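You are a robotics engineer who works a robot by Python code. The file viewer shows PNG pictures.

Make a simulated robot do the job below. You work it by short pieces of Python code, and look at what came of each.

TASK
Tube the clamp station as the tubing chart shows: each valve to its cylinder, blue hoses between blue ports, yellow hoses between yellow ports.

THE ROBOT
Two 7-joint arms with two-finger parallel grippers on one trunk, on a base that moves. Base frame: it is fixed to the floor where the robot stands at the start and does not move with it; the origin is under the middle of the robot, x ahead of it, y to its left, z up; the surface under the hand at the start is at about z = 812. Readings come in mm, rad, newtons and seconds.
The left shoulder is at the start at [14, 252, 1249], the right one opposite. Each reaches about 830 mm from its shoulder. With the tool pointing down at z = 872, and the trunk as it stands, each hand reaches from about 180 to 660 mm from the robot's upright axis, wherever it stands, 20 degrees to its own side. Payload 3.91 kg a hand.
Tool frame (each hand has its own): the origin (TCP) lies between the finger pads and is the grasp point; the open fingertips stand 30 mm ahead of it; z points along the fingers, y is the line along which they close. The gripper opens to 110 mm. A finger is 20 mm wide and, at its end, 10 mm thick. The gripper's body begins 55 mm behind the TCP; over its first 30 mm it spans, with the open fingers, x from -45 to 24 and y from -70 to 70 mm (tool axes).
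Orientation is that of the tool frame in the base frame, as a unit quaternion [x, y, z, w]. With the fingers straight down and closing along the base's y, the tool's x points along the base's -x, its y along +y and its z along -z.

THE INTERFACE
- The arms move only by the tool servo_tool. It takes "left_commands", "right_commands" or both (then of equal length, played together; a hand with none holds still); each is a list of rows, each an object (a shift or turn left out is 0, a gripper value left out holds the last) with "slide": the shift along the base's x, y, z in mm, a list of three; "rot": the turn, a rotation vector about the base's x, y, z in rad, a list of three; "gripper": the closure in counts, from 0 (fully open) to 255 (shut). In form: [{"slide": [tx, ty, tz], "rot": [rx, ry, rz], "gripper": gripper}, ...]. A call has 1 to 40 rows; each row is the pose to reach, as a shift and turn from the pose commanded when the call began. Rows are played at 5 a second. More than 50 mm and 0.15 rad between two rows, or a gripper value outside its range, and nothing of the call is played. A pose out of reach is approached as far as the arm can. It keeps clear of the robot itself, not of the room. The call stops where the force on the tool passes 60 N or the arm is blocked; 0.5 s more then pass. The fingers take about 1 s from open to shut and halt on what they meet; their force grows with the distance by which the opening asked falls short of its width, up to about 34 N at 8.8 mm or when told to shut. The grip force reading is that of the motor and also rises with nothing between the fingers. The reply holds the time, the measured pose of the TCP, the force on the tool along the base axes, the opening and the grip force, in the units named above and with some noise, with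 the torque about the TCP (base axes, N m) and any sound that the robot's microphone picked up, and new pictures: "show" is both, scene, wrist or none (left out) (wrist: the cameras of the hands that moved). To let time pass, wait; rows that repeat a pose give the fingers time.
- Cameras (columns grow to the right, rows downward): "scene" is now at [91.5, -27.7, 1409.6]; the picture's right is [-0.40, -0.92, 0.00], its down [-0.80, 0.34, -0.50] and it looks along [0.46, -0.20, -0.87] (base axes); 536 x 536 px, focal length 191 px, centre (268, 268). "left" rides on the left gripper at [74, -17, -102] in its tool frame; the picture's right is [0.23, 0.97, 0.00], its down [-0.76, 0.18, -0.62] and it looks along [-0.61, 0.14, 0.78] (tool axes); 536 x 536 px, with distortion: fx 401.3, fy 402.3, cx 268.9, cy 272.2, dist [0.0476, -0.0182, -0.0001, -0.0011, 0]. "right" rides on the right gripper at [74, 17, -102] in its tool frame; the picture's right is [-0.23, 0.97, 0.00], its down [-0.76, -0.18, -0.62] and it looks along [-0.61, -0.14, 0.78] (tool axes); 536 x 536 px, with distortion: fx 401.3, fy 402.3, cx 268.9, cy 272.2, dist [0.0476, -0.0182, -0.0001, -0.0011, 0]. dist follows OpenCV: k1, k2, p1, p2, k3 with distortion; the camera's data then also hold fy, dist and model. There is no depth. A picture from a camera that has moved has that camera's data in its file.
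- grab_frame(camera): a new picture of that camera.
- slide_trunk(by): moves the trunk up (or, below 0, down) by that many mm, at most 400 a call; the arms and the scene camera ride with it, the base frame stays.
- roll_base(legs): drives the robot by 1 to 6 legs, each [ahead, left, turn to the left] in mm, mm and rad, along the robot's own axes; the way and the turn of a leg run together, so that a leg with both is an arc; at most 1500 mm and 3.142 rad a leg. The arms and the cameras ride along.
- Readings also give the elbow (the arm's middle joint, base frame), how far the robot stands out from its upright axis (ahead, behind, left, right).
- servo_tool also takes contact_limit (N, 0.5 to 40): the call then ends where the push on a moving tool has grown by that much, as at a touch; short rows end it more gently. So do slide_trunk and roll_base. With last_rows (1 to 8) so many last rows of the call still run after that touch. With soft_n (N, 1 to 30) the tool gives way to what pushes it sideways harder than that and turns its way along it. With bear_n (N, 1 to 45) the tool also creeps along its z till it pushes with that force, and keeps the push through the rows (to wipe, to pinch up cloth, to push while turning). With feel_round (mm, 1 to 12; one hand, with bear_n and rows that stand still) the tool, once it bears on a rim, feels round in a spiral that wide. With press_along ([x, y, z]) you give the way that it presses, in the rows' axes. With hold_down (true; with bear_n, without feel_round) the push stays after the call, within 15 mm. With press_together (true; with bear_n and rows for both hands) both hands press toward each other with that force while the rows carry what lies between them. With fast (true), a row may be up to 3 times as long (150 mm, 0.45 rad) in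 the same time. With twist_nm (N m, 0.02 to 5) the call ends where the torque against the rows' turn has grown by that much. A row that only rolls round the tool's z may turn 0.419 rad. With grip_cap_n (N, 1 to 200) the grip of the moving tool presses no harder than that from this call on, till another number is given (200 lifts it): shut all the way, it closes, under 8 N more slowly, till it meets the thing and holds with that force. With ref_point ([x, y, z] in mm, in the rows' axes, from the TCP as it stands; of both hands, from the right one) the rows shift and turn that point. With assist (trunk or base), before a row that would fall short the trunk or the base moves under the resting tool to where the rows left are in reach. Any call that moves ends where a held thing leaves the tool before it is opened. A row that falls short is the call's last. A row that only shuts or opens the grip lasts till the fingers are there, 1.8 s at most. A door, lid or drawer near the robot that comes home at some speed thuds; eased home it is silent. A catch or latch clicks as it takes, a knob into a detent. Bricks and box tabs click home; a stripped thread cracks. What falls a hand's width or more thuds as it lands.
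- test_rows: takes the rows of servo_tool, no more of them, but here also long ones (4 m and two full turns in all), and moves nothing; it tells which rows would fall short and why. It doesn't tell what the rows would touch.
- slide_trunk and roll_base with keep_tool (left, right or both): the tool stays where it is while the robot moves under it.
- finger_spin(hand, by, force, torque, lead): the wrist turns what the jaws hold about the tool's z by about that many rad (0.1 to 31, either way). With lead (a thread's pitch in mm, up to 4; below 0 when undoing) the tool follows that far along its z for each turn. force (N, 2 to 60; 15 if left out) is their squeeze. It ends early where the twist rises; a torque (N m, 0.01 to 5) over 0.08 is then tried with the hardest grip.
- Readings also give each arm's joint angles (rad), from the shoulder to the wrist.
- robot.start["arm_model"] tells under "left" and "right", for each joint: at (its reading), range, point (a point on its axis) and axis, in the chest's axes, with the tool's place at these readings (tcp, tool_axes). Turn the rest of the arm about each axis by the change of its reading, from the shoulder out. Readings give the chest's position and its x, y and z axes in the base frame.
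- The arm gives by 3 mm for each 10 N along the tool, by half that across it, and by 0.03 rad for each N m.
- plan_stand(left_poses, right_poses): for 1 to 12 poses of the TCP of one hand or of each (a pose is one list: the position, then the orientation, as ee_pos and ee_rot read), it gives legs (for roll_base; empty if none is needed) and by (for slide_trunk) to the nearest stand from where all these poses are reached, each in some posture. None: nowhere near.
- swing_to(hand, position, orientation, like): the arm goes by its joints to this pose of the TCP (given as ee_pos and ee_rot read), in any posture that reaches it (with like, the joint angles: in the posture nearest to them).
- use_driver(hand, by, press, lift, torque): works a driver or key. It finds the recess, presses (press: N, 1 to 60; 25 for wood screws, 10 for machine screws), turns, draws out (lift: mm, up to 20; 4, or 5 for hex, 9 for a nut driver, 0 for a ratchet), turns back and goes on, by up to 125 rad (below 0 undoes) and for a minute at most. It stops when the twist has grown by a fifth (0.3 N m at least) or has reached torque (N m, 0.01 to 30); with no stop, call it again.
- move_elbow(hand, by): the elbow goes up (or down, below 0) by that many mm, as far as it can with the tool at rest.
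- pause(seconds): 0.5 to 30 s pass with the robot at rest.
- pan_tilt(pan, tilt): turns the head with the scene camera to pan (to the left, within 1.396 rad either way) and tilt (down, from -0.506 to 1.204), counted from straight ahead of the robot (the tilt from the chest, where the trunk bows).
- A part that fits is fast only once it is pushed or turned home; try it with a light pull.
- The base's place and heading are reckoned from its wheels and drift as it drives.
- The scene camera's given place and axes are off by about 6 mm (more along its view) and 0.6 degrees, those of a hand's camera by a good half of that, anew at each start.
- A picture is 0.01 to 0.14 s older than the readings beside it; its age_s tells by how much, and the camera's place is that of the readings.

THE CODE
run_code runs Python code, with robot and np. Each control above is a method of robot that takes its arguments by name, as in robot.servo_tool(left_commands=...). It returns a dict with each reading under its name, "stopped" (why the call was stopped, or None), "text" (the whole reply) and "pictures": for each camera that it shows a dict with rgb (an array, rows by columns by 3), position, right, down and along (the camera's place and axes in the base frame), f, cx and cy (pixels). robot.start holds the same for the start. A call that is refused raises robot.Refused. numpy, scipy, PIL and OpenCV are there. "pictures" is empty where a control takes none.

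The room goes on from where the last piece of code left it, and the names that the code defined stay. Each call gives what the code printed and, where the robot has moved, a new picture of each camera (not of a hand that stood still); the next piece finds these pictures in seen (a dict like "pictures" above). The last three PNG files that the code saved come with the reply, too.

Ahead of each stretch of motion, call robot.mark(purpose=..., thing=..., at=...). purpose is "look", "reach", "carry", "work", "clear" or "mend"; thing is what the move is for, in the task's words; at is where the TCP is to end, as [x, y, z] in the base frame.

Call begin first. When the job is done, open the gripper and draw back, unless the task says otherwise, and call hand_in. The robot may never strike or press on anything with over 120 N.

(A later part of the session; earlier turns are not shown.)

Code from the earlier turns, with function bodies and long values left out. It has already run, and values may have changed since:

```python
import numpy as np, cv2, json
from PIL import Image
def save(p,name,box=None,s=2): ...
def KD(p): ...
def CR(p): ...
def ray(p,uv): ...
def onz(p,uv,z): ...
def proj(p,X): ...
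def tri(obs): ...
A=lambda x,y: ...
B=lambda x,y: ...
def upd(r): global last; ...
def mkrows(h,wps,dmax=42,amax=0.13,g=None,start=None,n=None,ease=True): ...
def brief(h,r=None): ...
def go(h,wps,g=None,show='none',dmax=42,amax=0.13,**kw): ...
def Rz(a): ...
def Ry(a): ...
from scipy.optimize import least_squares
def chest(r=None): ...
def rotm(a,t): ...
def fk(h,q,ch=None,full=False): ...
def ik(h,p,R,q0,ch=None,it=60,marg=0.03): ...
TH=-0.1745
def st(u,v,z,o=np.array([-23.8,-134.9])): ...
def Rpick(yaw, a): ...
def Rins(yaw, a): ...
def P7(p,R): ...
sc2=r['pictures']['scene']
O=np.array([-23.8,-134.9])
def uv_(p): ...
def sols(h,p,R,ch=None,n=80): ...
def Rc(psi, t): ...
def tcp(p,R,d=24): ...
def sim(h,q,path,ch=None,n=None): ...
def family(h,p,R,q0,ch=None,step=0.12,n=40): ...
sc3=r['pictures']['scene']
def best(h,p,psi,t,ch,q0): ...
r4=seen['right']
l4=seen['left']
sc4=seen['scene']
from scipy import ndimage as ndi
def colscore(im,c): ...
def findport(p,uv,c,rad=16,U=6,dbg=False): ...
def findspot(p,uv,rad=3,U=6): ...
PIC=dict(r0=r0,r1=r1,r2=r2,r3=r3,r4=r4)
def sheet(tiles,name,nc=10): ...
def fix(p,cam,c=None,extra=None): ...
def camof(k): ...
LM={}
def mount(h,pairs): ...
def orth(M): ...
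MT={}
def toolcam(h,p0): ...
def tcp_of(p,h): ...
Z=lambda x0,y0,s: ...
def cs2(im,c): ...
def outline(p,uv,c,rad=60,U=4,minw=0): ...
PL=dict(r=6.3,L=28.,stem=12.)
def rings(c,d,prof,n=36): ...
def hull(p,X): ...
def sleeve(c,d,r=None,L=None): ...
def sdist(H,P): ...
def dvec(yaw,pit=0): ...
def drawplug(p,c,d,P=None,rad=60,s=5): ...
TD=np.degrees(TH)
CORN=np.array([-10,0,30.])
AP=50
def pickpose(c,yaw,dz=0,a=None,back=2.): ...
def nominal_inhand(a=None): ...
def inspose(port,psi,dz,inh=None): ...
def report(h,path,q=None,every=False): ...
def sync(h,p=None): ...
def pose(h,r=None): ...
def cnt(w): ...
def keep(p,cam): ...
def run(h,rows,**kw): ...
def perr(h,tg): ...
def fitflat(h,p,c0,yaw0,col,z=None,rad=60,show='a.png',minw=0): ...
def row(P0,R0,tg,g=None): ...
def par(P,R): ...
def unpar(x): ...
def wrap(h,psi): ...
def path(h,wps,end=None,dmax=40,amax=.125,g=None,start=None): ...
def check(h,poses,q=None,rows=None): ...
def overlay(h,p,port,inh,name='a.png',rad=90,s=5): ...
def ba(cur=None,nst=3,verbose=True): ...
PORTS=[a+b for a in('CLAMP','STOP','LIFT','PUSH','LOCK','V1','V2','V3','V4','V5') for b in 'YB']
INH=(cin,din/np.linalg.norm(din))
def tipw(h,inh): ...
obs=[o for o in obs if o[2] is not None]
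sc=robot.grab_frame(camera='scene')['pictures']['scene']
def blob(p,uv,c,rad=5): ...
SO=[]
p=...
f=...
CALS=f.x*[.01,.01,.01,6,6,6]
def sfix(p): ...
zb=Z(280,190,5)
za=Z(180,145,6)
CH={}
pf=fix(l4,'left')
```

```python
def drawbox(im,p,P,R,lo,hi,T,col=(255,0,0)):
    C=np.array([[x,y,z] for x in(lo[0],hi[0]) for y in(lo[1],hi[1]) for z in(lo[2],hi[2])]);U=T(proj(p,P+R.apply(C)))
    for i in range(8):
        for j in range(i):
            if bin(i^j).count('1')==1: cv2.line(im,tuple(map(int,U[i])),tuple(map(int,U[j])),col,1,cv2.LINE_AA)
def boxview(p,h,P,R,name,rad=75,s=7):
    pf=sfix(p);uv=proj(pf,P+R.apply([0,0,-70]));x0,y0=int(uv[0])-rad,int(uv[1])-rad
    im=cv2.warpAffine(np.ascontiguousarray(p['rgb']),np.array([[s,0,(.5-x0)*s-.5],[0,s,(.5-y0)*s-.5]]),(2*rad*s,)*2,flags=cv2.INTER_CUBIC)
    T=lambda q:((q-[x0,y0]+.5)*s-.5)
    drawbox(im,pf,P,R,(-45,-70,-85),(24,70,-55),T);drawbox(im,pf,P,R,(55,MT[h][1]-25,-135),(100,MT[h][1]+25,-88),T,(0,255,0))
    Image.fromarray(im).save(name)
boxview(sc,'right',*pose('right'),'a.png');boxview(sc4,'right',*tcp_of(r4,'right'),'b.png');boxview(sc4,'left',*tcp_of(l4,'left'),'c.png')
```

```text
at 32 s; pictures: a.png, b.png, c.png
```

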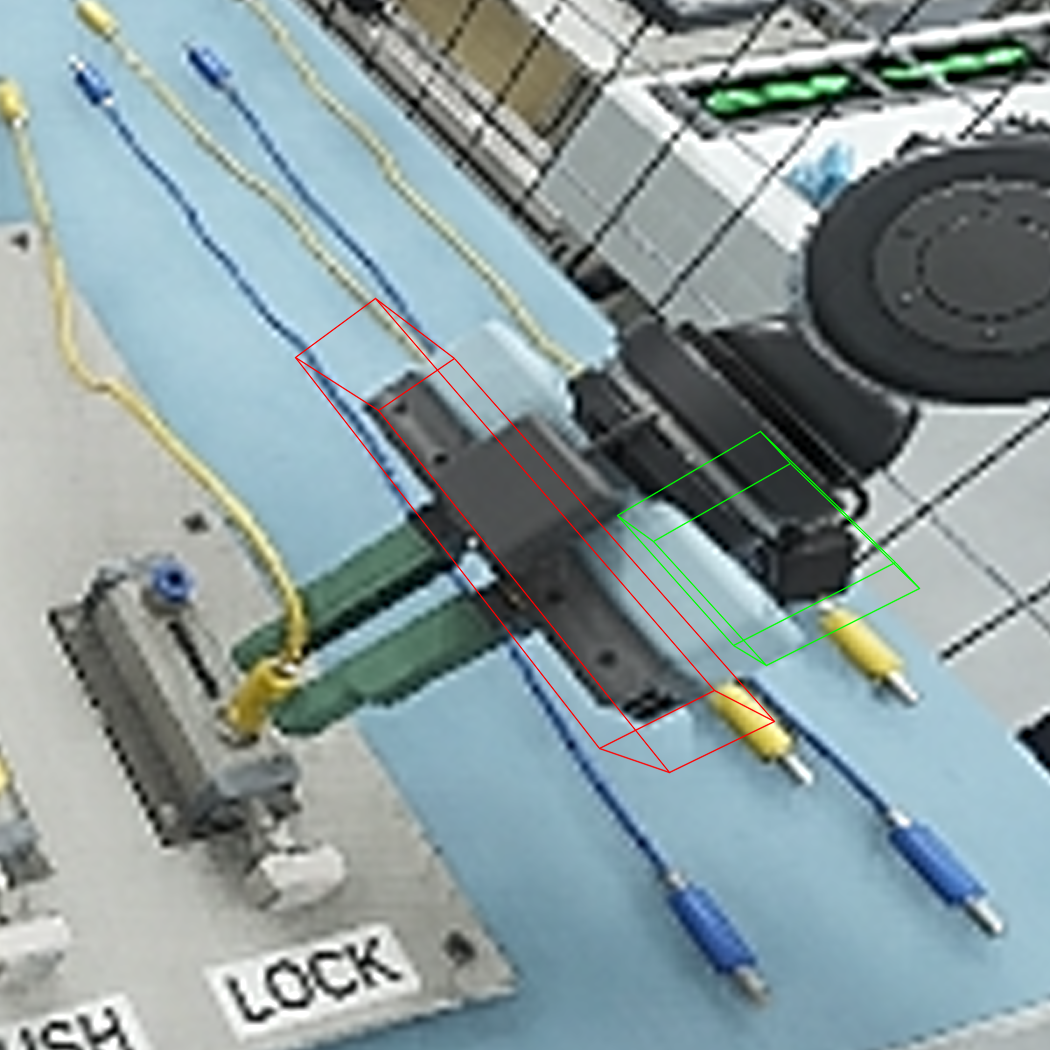

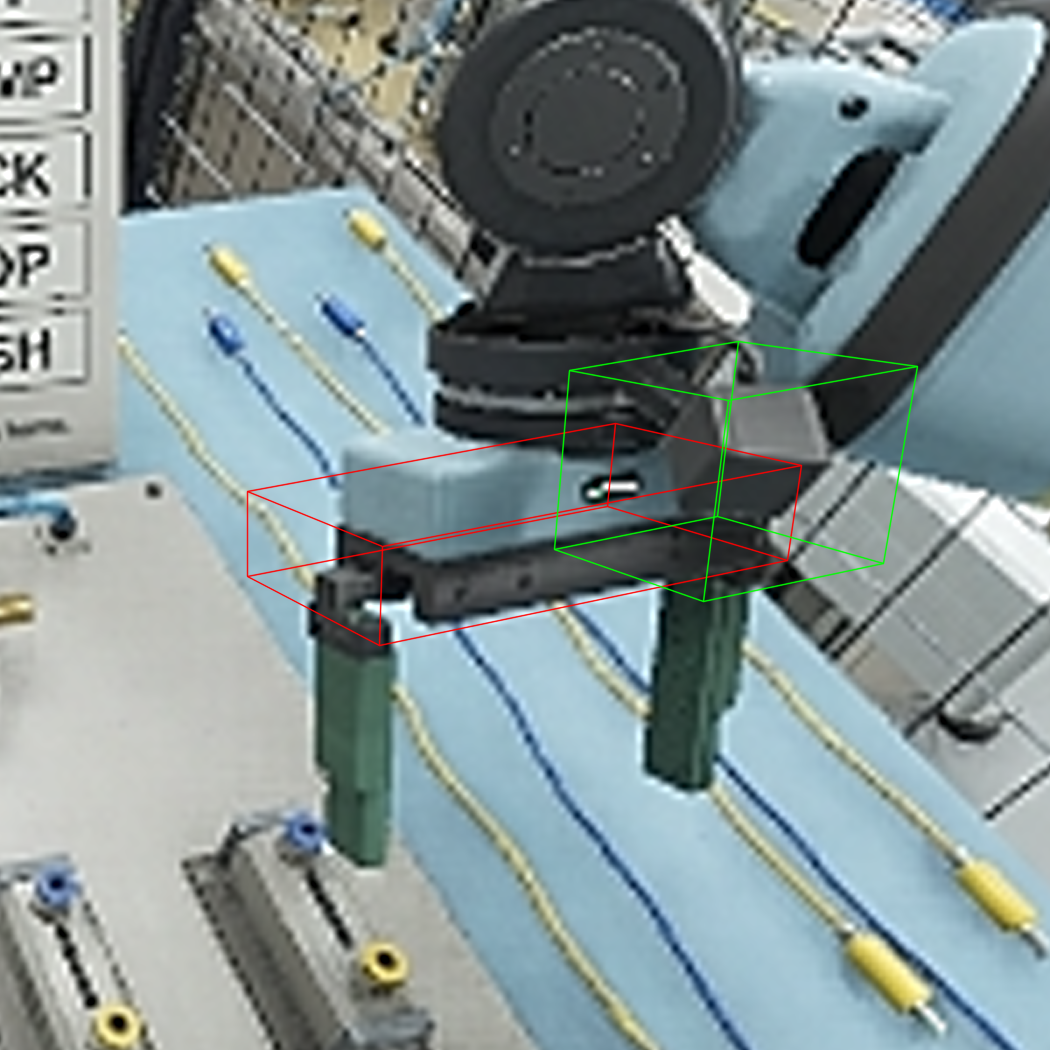

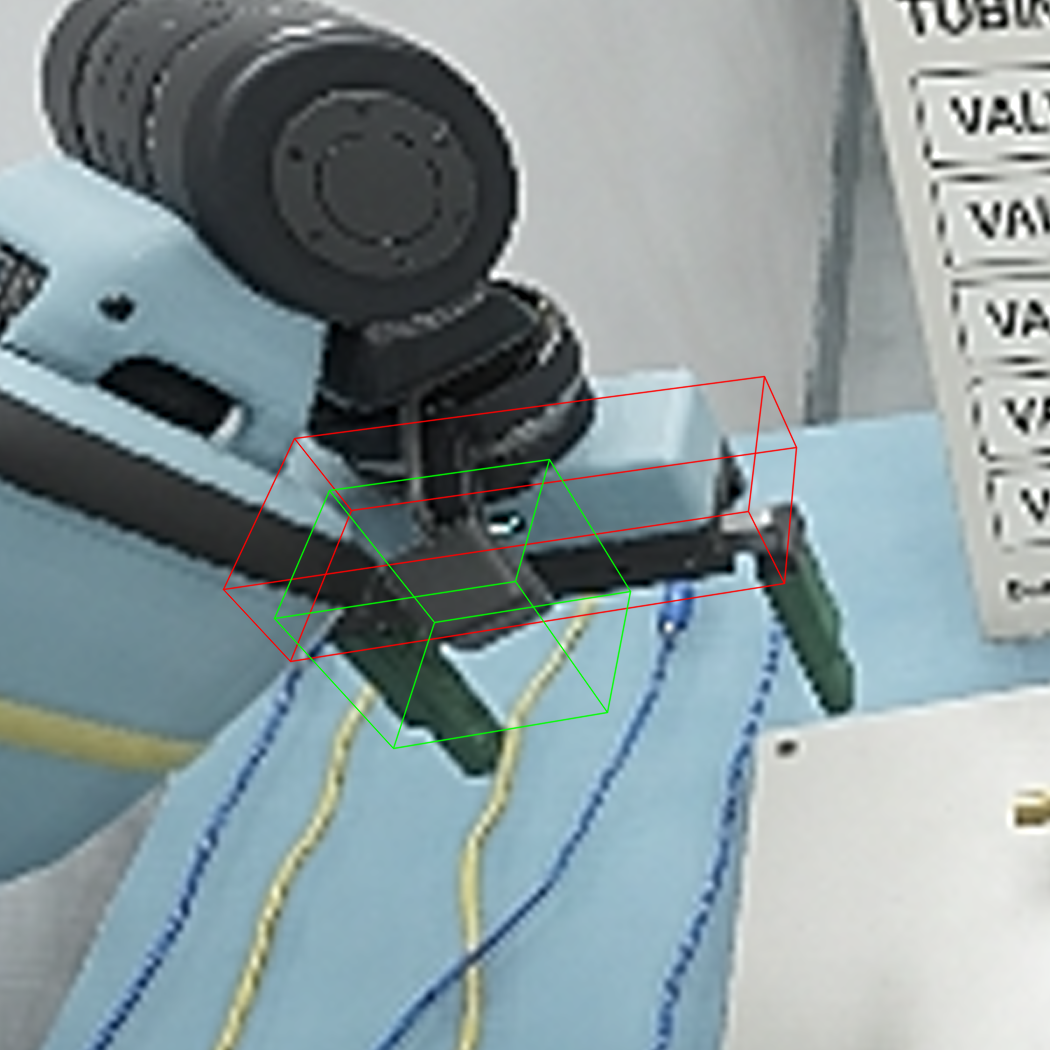

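```python
def boxpts(lo,hi,n=4): return np.array([[x,y,z] for x in np.linspace(lo[0],hi[0],n) for y in np.linspace(lo[1],hi[1],n+1) for z in np.linspace(lo[2],hi[2],n)])
def handpts(h,w=32):
    sg=1 if h=='right' else -1
    t=np.linspace(0,2*np.pi,12,endpoint=False)
    wr=np.vstack([np.c_[r*np.cos(t),r*np.sin(t),np.full(12,z)] for z,r in((-110,40),(-135,42),(-165,50),(-190,58),(-225,50))])
    return dict(body=boxpts((-24,-58,-100),(24,58,-55)),motor=boxpts((-46,-22,-95),(-24,22,-55),3),cam=boxpts((58,sg*17-17,-130),(94,sg*17+17,-90),3),wrist=wr,
       fing=np.vstack([boxpts((-10,w/2,-55),(10,w/2+16,10),3),boxpts((-10,-w/2-16,-55),(10,-w/2,10),3),boxpts((-10,w/2,10),(10,w/2+10,30),2),boxpts((-10,-w/2-10,10),(10,-w/2,30),2)]))
CHL=np.array([782,166.]);CHR=np.array([753,-258.]);ce=(CHL-CHR)/np.linalg.norm(CHL-CHR);cn=np.array([ce[1],-ce[0]])
def d_chart(U):
    a=(U[:,:2]-CHR)@ce;b=(U[:,:2]-CHR)@cn;z=U[:,2]-801
    front=(z*np.tan(.42)-b)*np.cos(.42)
    D=np.stack([front,np.maximum(-a,a-425),z-285],1)
    return np.where((D>0).any(1),np.linalg.norm(np.clip(D,0,None),axis=1),D.max(1))
def d_box(U,lo,hi):
    D=np.maximum(np.array(lo)-U,U-np.array(hi));return np.where((D>0).any(1),np.linalg.norm(np.clip(D,0,None),axis=1),D.max(1))
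BOX={'plate':((338,-269,790),(735,269,812)),'valves':((600,-124,800),(730,122,858)),'solen':((690,-104,800),(735,102,872)),'silenc':((633,-156,825),(657,154,845)),'supply':((685,-215,800),(720,-120,842)),'table':((289,-524,700),(990,524,800.5))}
for i in range(5): BOX['cyl%d'%i]=((385,-200+100*i-16,800),(510,-200+100*i+16,850))
PLUGGED=['LOCKY']
def clear(h,poses,w=32,skip=()):
    H=handpts(h,w);out={}
    obst=dict(BOX)
    for n in PORTS:
        c=uv_(LM[n]);obst[n]=(c-[9,9,20],c+[9,9,36 if n in PLUGGED else 0])
    for part,X in H.items():
        Wd=np.vstack([P+R.apply(X) for P,R in poses]);d=Wd[:,:2]-O;U=np.c_[d@[np.cos(TH),np.sin(TH)],d@[-np.sin(TH),np.cos(TH)],Wd[:,2]]
        out[part+'-chart']=d_chart(U).min();out[part+'-side']=594-abs(U[:,1]).max()
        for n,(lo,hi) in obst.items():
            if not(part=='fing' and (n in skip or n=='table')): out[part+'-'+n]=d_box(U,lo,hi).min()
    print('clear',{k:round(float(v)) for k,v in sorted(out.items(),key=lambda x:x[1])[:6]})
print(uv_(onz(sfix(sc),zb(155,340),830)),uv_(onz(sfix(sc),zb(155,352),812)))
ZP=807.
for c,y in [((833,-307),-16),((790,-295),-8),((760,-320),-3)]:
    clear('right',[pickpose(st(*c,ZP),np.radians(y+TD))])
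tg=pickpose(st(790,-297,ZP),np.radians(-8+TD),50)
P0,R0=pose('right');x=par(P0,R0)
rows,ps=path('right',[x+[0,-45,14,0,0],[500,-300,950,-70,-15],[680,-310,930,-25,30]],end=tg,g=cnt(28))
rows=[{'slide':[0,0,0],'gripper':cnt(28)}]*2+rows
rows=[dict(w,slide=(np.array(w['slide'])-[0,0,4.5]).tolist()) for w in rows]
check('right',ps,rows=rows);clear('right',ps,28,skip=('LOCKY',))
```

```text
[ 693.11 -194.12  830.  ] [ 697.73 -199.51  812.  ]
clear {'body-chart': -14, 'fing-chart': -1, 'motor-chart': 8, 'motor-plate': 22, 'motor-table': 28, 'cam-chart': 39}
clear {'fing-chart': 1, 'body-supply': 13, 'motor-plate': 16, 'motor-table': 28, 'fing-plate': 28, 'body-plate': 33}
clear {'fing-plate': 21, 'motor-table': 28, 'motor-plate': 29, 'fing-chart': 30, 'body-plate': 33, 'body-supply': 43}
check n 20 q [ 1.7   0.91 -1.49  1.45  0.63 -0.78 -2.06] elb widest [ 159. -494. 1136.] minz 1068 marg j6 0.31 err 0.0 wrist umax 627 dq 0.18 every row is in reach
clear {'fing-chart': 6, 'fing-cyl0': 26, 'fing-LOCKB': 29, 'body-chart': 55, 'body-supply': 55, 'motor-supply': 60}
at 32 s; pictures: scene
```

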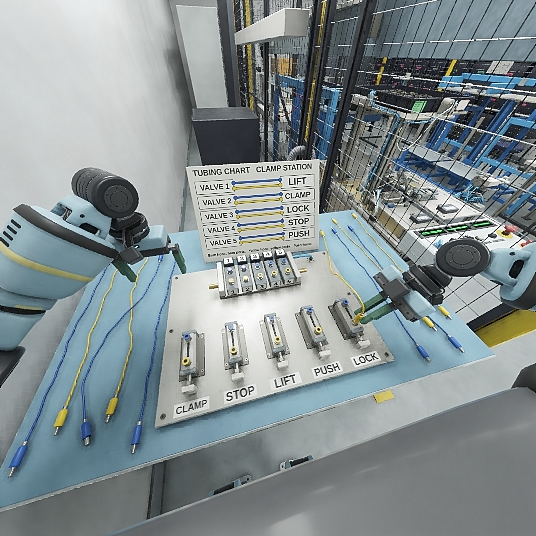

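```python
tg=pickpose(st(775,-310,ZP),np.radians(-5+TD),55)
rows,ps=path('right',[x+[0,-45,14,0,0],[500,-300,950,-70,-15],[670,-315,930,-25,30]],end=tg,g=cnt(26))
rows=[{'slide':[0,0,0],'gripper':cnt(26)}]*2+rows
rows=[dict(w,slide=(np.array(w['slide'])-[0,0,4.5]).tolist()) for w in rows]
clear('right',ps,26,skip=('LOCKY',))
robot.mark(purpose='clear',thing='yellow hose at LOCK',at=ps[1][0].tolist())
robot.mark(purpose='reach',thing='far end of the first yellow hose',at=pickpose(st(775,-300,ZP),TH)[0].tolist())
r,p=run('right',rows);perr('right',tg);k=keep(p,'right');print(k)
save(p,'a.png',None,2)
save(robot.grab_frame(camera='scene')['pictures']['scene'],'b.png',(280,190,480,380),5)
```

```text
clear {'fing-chart': 26, 'fing-cyl0': 26, 'fing-LOCKB': 30, 'fing-plate': 61, 'body-supply': 66, 'motor-plate': 72}
t 37.1 tcp [ 755.05 -309.86  881.4 ] F [-0.4, 0.2, -1.2] M [-0.02, -0.02, 0.0] w 26.4 gf 0.1 q [ 1.68  0.99 -1.47  1.5   0.69 -0.73 -2.16] elb [ 336. -422. 1074.] stop None
   pose err [-1.7  -1.2  -1.74] [-0.53  7.26  9.4 ] mrad
r16
at 37 s; pictures: scene, right, a.png, b.png
```

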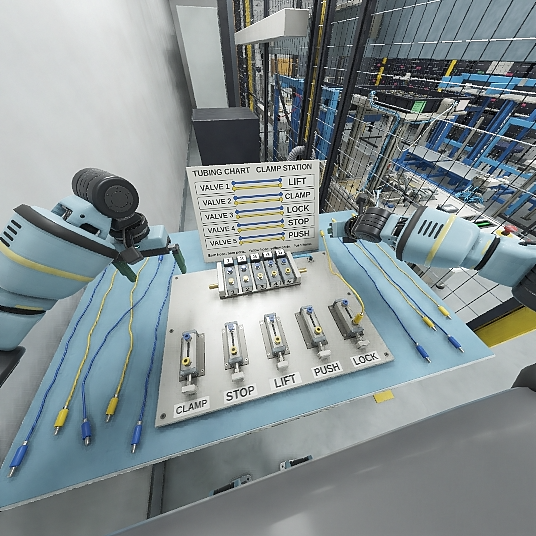

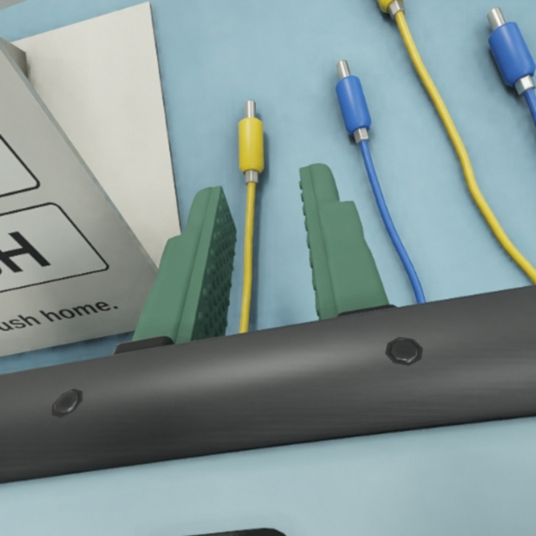

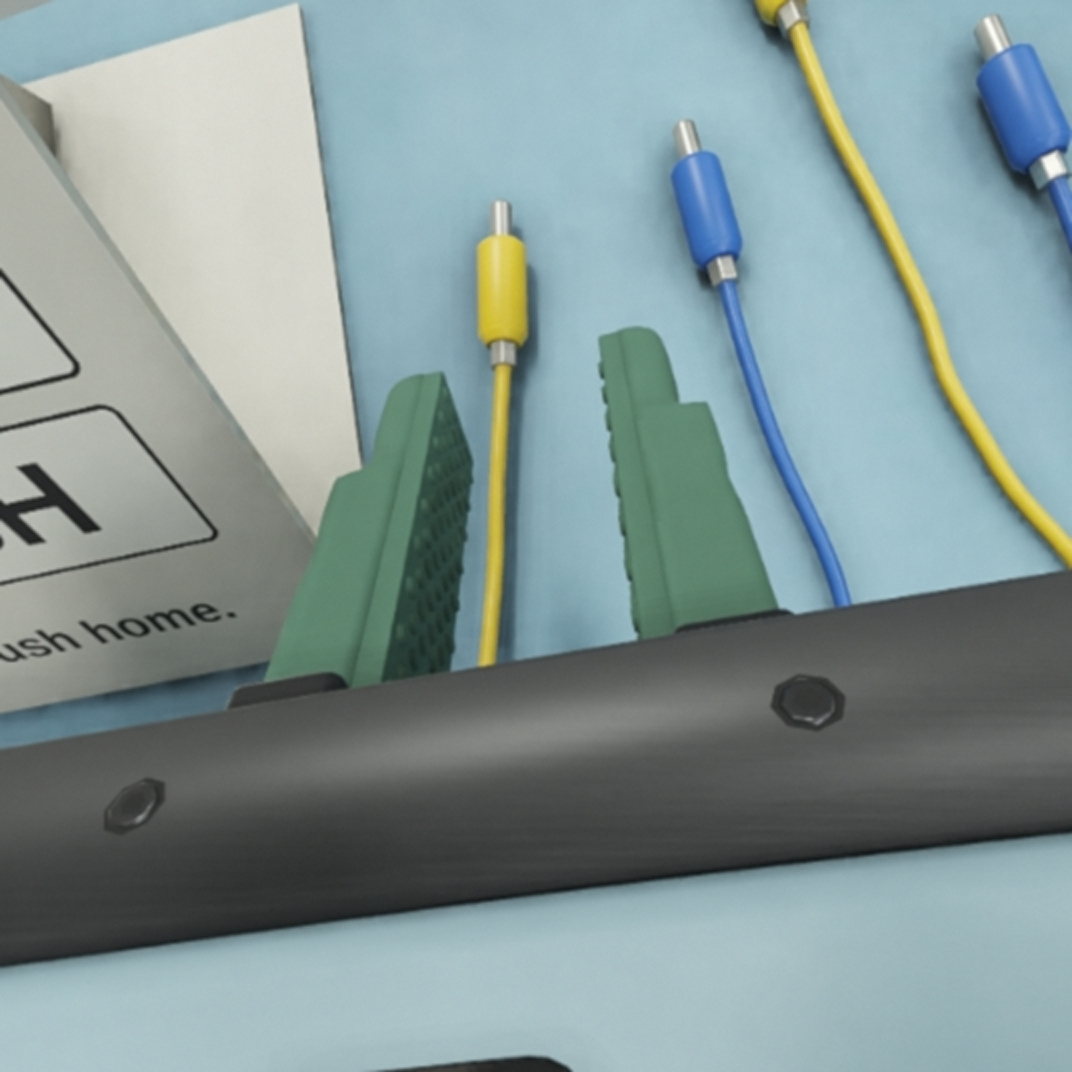

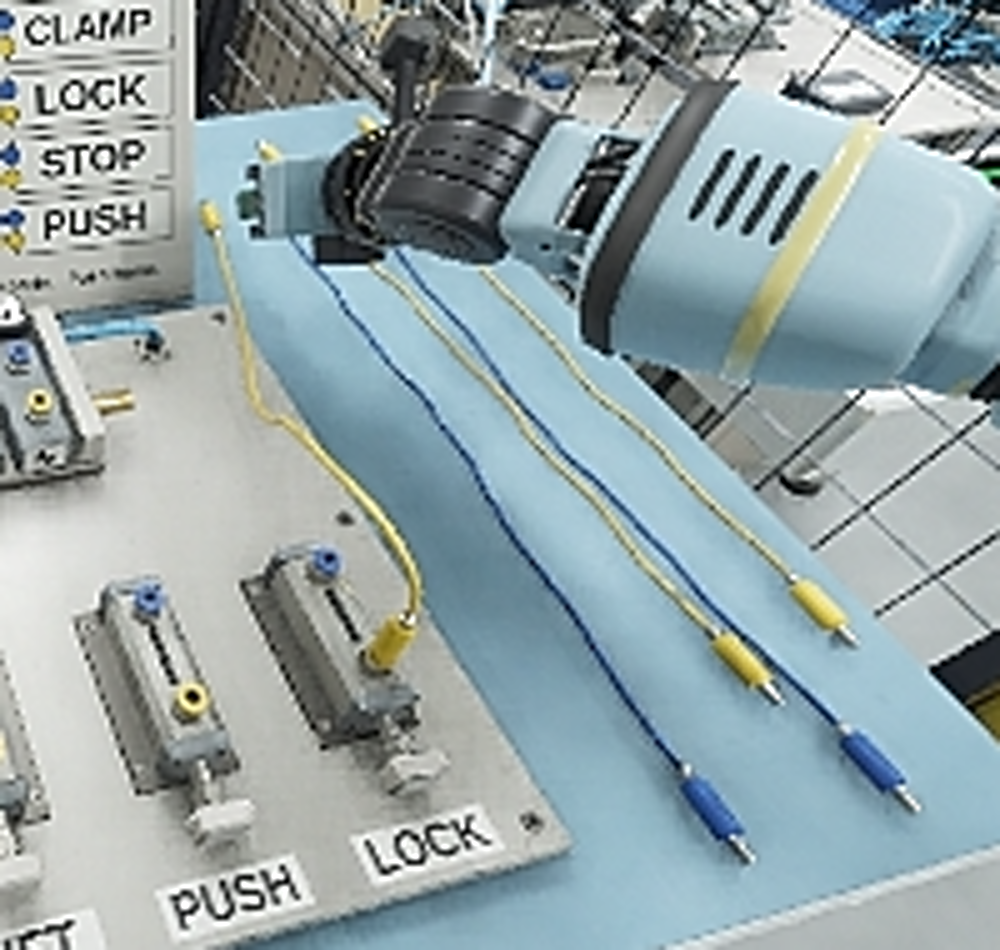

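```python
pf=fix(p,'right')
c,y=fitflat('right',p,onz(pf,B(503,290),ZP),np.radians(-15+TD),'Y',show=None)
fitflat('right',p,onz(pf,B(705,208),ZP),np.radians(0+TD),'B',show=None);fitflat('right',p,onz(pf,B(1022,110),ZP),np.radians(0+TD),'B',show=None,rad=45)
print('base edge',[uv_(onz(pf,B(*q),803)) for q in [(300,5),(360,465)]],'front',[uv_(onz(pf,B(*q),802)) for q in [(0,713),(268,662)]])
print('hose',[uv_(onz(pf,B(*q),805)) for q in [(501,370),(497,480),(494,570),(488,660)]])
print('b1',[uv_(onz(pf,B(*q),803)) for q in [(728,285),(770,430),(820,540),(842,600)]])
# sloped edge: intersect rays with the plane of the face for several leans
for lean in (.35,.42,.5):
    n3=np.r_[Rz(TH).apply(np.r_[cn,0])[:2]*np.cos(lean),-np.sin(lean)];p0=st(*CHR,801)
    out=[]
    for q in [(0,72),(160,300),(318,535)]:
        o,d=ray(pf,B(*q));out.append(uv_(o+d*((p0-o)@n3)/(d@n3)).round(0))
    print(lean,out)
```

```text
plug [ 831.56 -305.78  807.  ] yaw -12.0 res 0.14 n 185
plug [ 836.04 -361.83  807.  ] yaw -1.0 res 0.48 n 190
plug [ 835.97 -439.11  807.  ] yaw 1.3 res 0.31 n 192
base edge [array([ 942.36, -267.24,  803.  ]), array([ 798.  , -257.25,  803.  ])] front [array([ 758.18, -145.11,  802.  ]), array([ 752.96, -222.37,  802.  ])]
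hose [array([ 811.7, -300.5,  805. ]), array([ 783.03, -292.82,  805.  ]), array([ 760.49, -286.87,  805.  ]), array([ 739.01, -280.44,  805.  ])]
b1 [array([ 816.93, -362.36,  803.  ]), array([ 776.95, -361.7 ,  803.  ]), array([ 747.53, -365.09,  803.  ]), array([ 732.62, -365.68,  803.  ])]
0.35 [array([ 801., -271.,  934.]), array([ 790., -268.,  905.]), array([ 769., -260.,  846.])]
0.42 [array([ 809., -266.,  927.]), array([ 796., -263.,  897.]), array([ 771., -258.,  841.])]
0.5 [array([ 818., -260.,  919.]), array([ 801., -259.,  889.]), array([ 772., -256.,  836.])]
at 37 s; pictures: none, as the robot has not moved
```

```python
CHL=np.array([780,166.]);CHR=np.array([751,-255.]);ce=(CHL-CHR)/np.linalg.norm(CHL-CHR);cn=np.array([ce[1],-ce[0]])
def d_chart(U,lean=.49):
    a=(U[:,:2]-CHR)@ce;b=(U[:,:2]-CHR)@cn;z=U[:,2]-801
    front=(z*np.tan(lean)-b)*np.cos(lean)
    D=np.stack([front,np.maximum(-a,a-423),z-285],1)
    return np.where((D>0).any(1),np.linalg.norm(np.clip(D,0,None),axis=1),D.max(1))
BOX['supply']=((685,-208,800),(720,-120,840))
cfar,yfar=c,y
for a in (50,55):
    for yy in (-12,-6,-2,2):
        print(a,yy,end=' ');clear('right',[pickpose(cfar,np.radians(yy+TD),a=a,back=4)],26)
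```

```text
50 -12 clear {'body-chart': -2, 'fing-chart': 10, 'motor-chart': 17, 'motor-plate': 20, 'motor-table': 28, 'body-supply': 40}
50 -6 clear {'body-chart': 4, 'fing-chart': 15, 'motor-plate': 19, 'motor-chart': 25, 'motor-table': 28, 'body-plate': 40}
50 -2 clear {'body-chart': 7, 'fing-chart': 16, 'motor-plate': 21, 'motor-table': 28, 'motor-chart': 31, 'body-plate': 39}
50 2 clear {'body-chart': 11, 'fing-chart': 17, 'motor-plate': 25, 'motor-table': 28, 'motor-chart': 36, 'body-plate': 37}
55 -12 clear {'body-chart': 2, 'fing-chart': 10, 'motor-plate': 12, 'motor-chart': 17, 'motor-table': 20, 'body-supply': 30}
55 -6 clear {'body-chart': 8, 'motor-plate': 11, 'fing-chart': 14, 'motor-table': 20, 'motor-chart': 25, 'body-plate': 32}
55 -2 clear {'body-chart': 12, 'motor-plate': 15, 'fing-chart': 16, 'motor-table': 20, 'motor-chart': 31, 'body-plate': 31}
55 2 clear {'body-chart': 15, 'fing-chart': 17, 'motor-table': 20, 'motor-plate': 20, 'body-plate': 29, 'motor-chart': 36}
at 37 s; pictures: none, as the robot has not moved
```

```python
ZC=800.7   # height of the low finger corner at a pick from the bench
def pickpose(c,yaw,dz=0,a=None,back=2.,side=0):
    R=Rc(np.degrees(yaw),a or AP);corner=np.array([c[0],c[1],c[2]-(ZP-ZC)+dz])-back*dvec(yaw)+side*dvec(yaw+np.pi/2)
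    return corner-R.apply(CORN),R
hy=np.radians(-2+TD)
tg=pickpose(cfar,hy,a=55,back=3,side=-3)
x=par(*tg)
rows,ps=path('right',[x+[-12,-1,16,0,0]],end=tg,dmax=12,amax=.04)
check('right',ps,rows=rows);clear('right',ps,26)
r,p=run('right',rows,contact_limit=4);perr('right',tg)
c2,y2=fitflat('right',p,cfar,yfar,'Y')
```

```text
check n 8 q [ 1.6   0.8  -1.47  1.14  0.58 -0.46 -2.16] elb widest [ 338. -420. 1069.] minz 1036 marg j7 0.84 err 0.1 wrist umax 654 dq 0.06 every row is in reach
clear {'body-chart': 10, 'motor-plate': 17, 'fing-chart': 19, 'motor-table': 19, 'body-plate': 32, 'motor-chart': 33}
t 40.6 tcp [ 810.64 -309.07  825.46] F [0.6, 1.0, 0.3] M [-0.04, 0.01, 0.04] w 26.4 gf 0.0 q [ 1.6   0.79 -1.47  1.14  0.58 -0.45 -2.16] elb [ 370. -377. 1036.] stop None
   pose err [ 0.81 -1.21 -0.63] [ 0.97 -4.06 -2.52] mrad
plug [ 831.02 -305.28  806.98] yaw -11.8 res 0.16 n 246
at 41 s; pictures: scene, right, a.png
```

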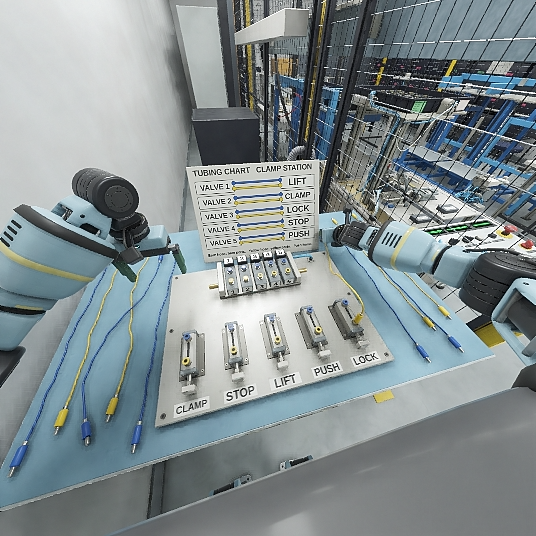

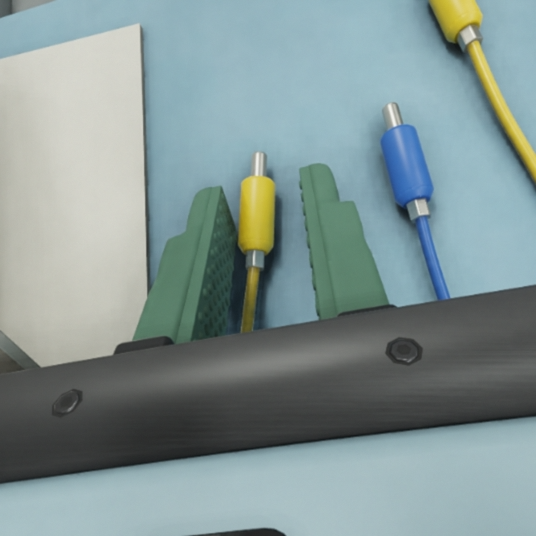

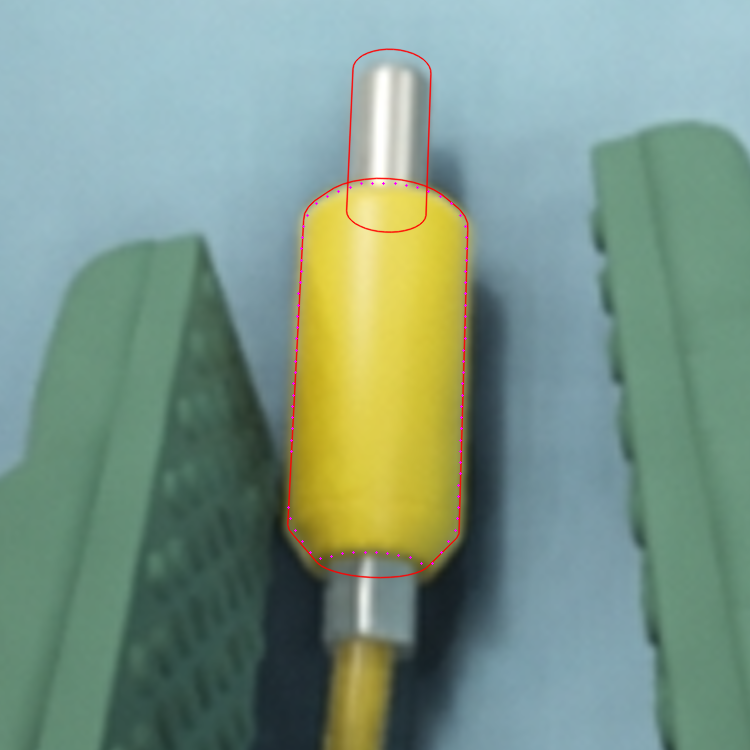

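```python
PL.update(L=27.2,stem=11.3)
def inhand(h,p,col,c0,d0,name='a.png',w_h=3.,w_p=30.):
    """refine the plug's pose in the tool frame; priors: height off the axis and pitch"""
    pf=fix(toolcam(h,p),h);c0=np.array([c0[0],0,c0[2]]);d0=np.array([d0[0],0,d0[2]]);d0/=np.linalg.norm(d0);n0=np.cross([0,1,0],d0)
    P=outline(pf,proj(pf,c0+d0*8),col,60)
    def mod(x): 
        d=d0+n0*x[2]+np.array([0,x[4],0]);return c0+x[0]*d0+x[1]*n0+[0,x[3],0],d/np.linalg.norm(d)
    s=np.array([10,10,1,10,1.])
    def res(y):
        x=(y-1)*s;return np.r_[sdist(hull(pf,sleeve(*mod(x))),P),x[1]*w_h*3,x[2]*w_p*10,x[3]*8,x[4]*100]
    f=least_squares(res,np.ones(5),loss='soft_l1',f_scale=.5,diff_step=3e-3);x=(f.x-1)*s;c,d=mod(x)
    print('inhand',c,d.round(3),'dx',x.round(3),'res %.2f n %d'%(np.median(abs(f.fun)),len(P)))
    if name: Image.fromarray(drawplug(pf,c,d,P,rad=75,s=5)).save(name)
    return c,d
r,p=run('right',[{'slide':[0,0,0],'gripper':255}])
P,R=pose('right');c0=R.inv().apply(c2-P);d0=R.inv().apply(dvec(hy));print(c0,d0,'corner z',(P+R.apply(CORN))[2])
INH1=inhand('right',PIC['r13'],'Y',*INH,name='b.png')
INH=inhand('right',p,'Y',c0,d0)
```

```text
t 41.4 tcp [ 812.56 -307.8   825.52] F [-0.1, -0.3, 0.2] M [0.02, 0.01, 0.04] w 11.3 gf 33.9 q [ 1.6   0.79 -1.47  1.14  0.58 -0.46 -2.16] elb [ 370. -377. 1036.] stop None
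[-4.79 -3.15 25.65] [ 0.57 -0.    0.82] corner z 800.2051978421811
inhand [-2.76 -0.29 28.47] [0.64 0.02 0.77] dx [ 0.16 -0.06 -0.   -0.29  0.02] res 0.33 n 136
inhand [-3.44  0.4  28.79] [0.57 0.   0.82] dx [ 3.35 -0.68 -0.    0.4   0.  ] res 0.31 n 112
at 41 s; pictures: scene, right, b.png, a.png
```

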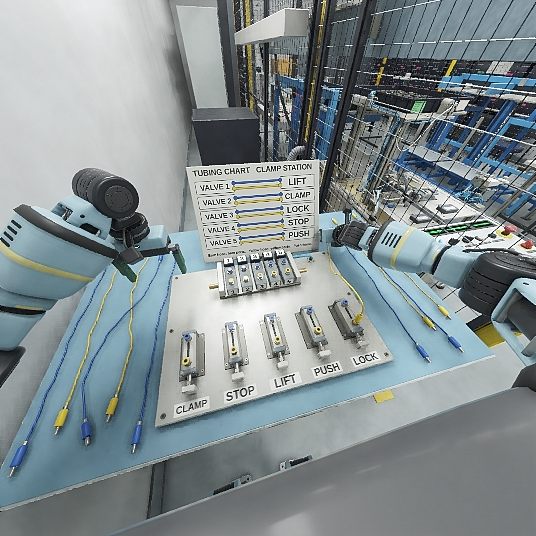

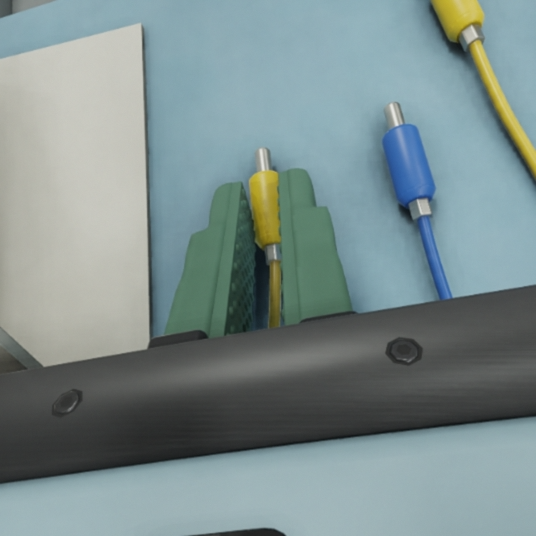

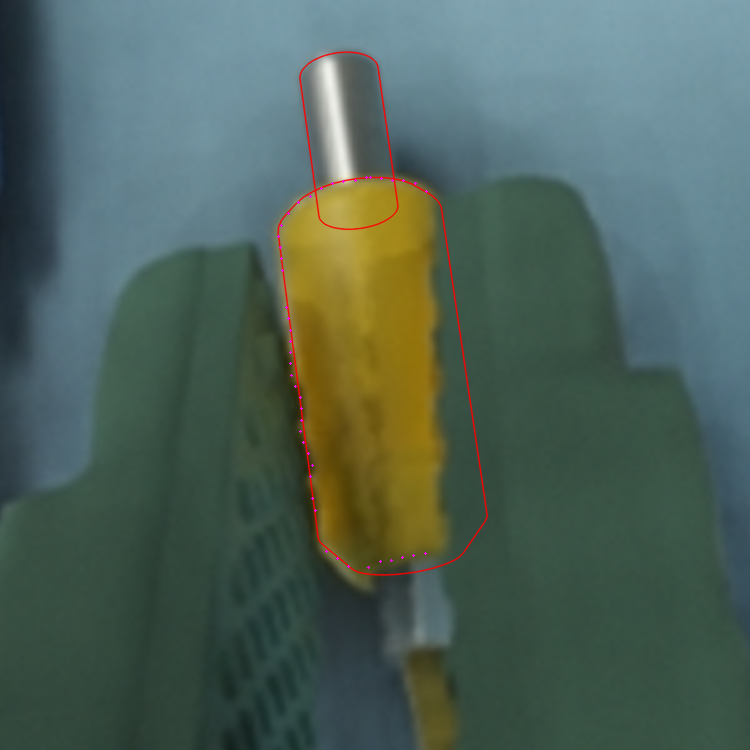

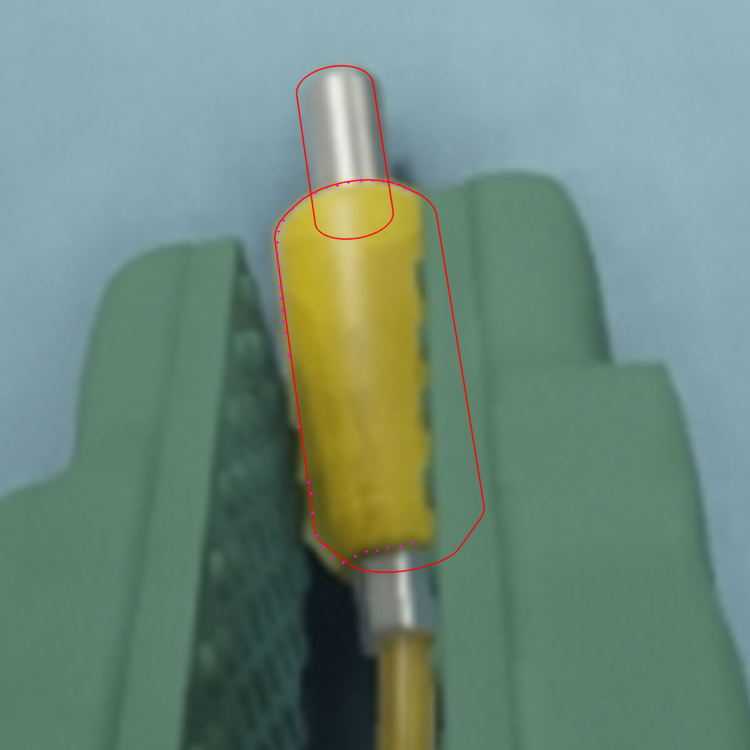

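```python
def clean(inh):
    c,d=np.array(inh[0]),np.array(inh[1]);c[1]=0;d[1]=0;return c,d/np.linalg.norm(d)
INH=clean(INH)
def inspose(port,psi,dz,inh=None):
    c,d=inh or nominal_inhand();R=Rc(psi+TD,-np.degrees(np.arctan2(d[0],d[2])))
    return np.array(port)+[0,0,dz]-R.apply(c+d*(PL['L']/2+PL['stem'])),R
tg=inspose(LM['V3Y'],-85,15,INH);x=par(*pose('right'));print(x,par(*tg))
rows,ps=path('right',[x+[-25,-6,25,0,0],[740,-280,915,-20,35],[650,-110,965,-65,-15],par(*tg)+[0,-8,22,0,0]],end=tg)
check('right',ps,rows=rows);clear('right',ps,13)
robot.mark(purpose='carry',thing='yellow hose from LOCK to the yellow port of valve 3',at=inspose(LM['V3Y'],-85,-12,INH)[0].tolist())
r,p=run('right',rows);perr('right',tg);k=keep(p,'right');print(k)
overlay('right',p,LM['V3Y'],INH)
def scz(name='b.png',box=(130,190,430,420),s=4):
    q=robot.grab_frame(camera='scene')['pictures']['scene'];save(q,name,box,s);return q
sc=scz()
```

```text
[ 832.97 -308.49  806.06   -2.15   55.25] [629.63  -1.   909.49 275.   -34.68]
check n 21 q [ 1.61  0.6  -1.09  1.53  1.66 -1.37 -0.85] elb widest [ 341. -420. 1074.] minz 1034 marg j6 0.21 err 0.1 wrist umax 677 dq 0.21 every row is in reach
clear {'body-chart': 27, 'motor-plate': 29, 'fing-chart': 31, 'fing-V3Y': 31, 'motor-table': 33, 'fing-V3B': 35}
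t 46.1 tcp [628.37 -21.78 930.58] F [-0.3, 0.2, 0.8] M [0.01, 0.01, -0.03] w 11.2 gf 34.5 q [ 1.62  0.61 -1.11  1.53  1.68 -1.35 -0.86] elb [ 410. -333. 1038.] stop None
   pose err [-3.16 -0.89  0.64] [4.98 1.16 0.  ] mrad
r17
tip-port [-3.21 -0.66 15.73] axis [-0.  0. -1.]
at 46 s; pictures: scene, right, a.png, b.png
```

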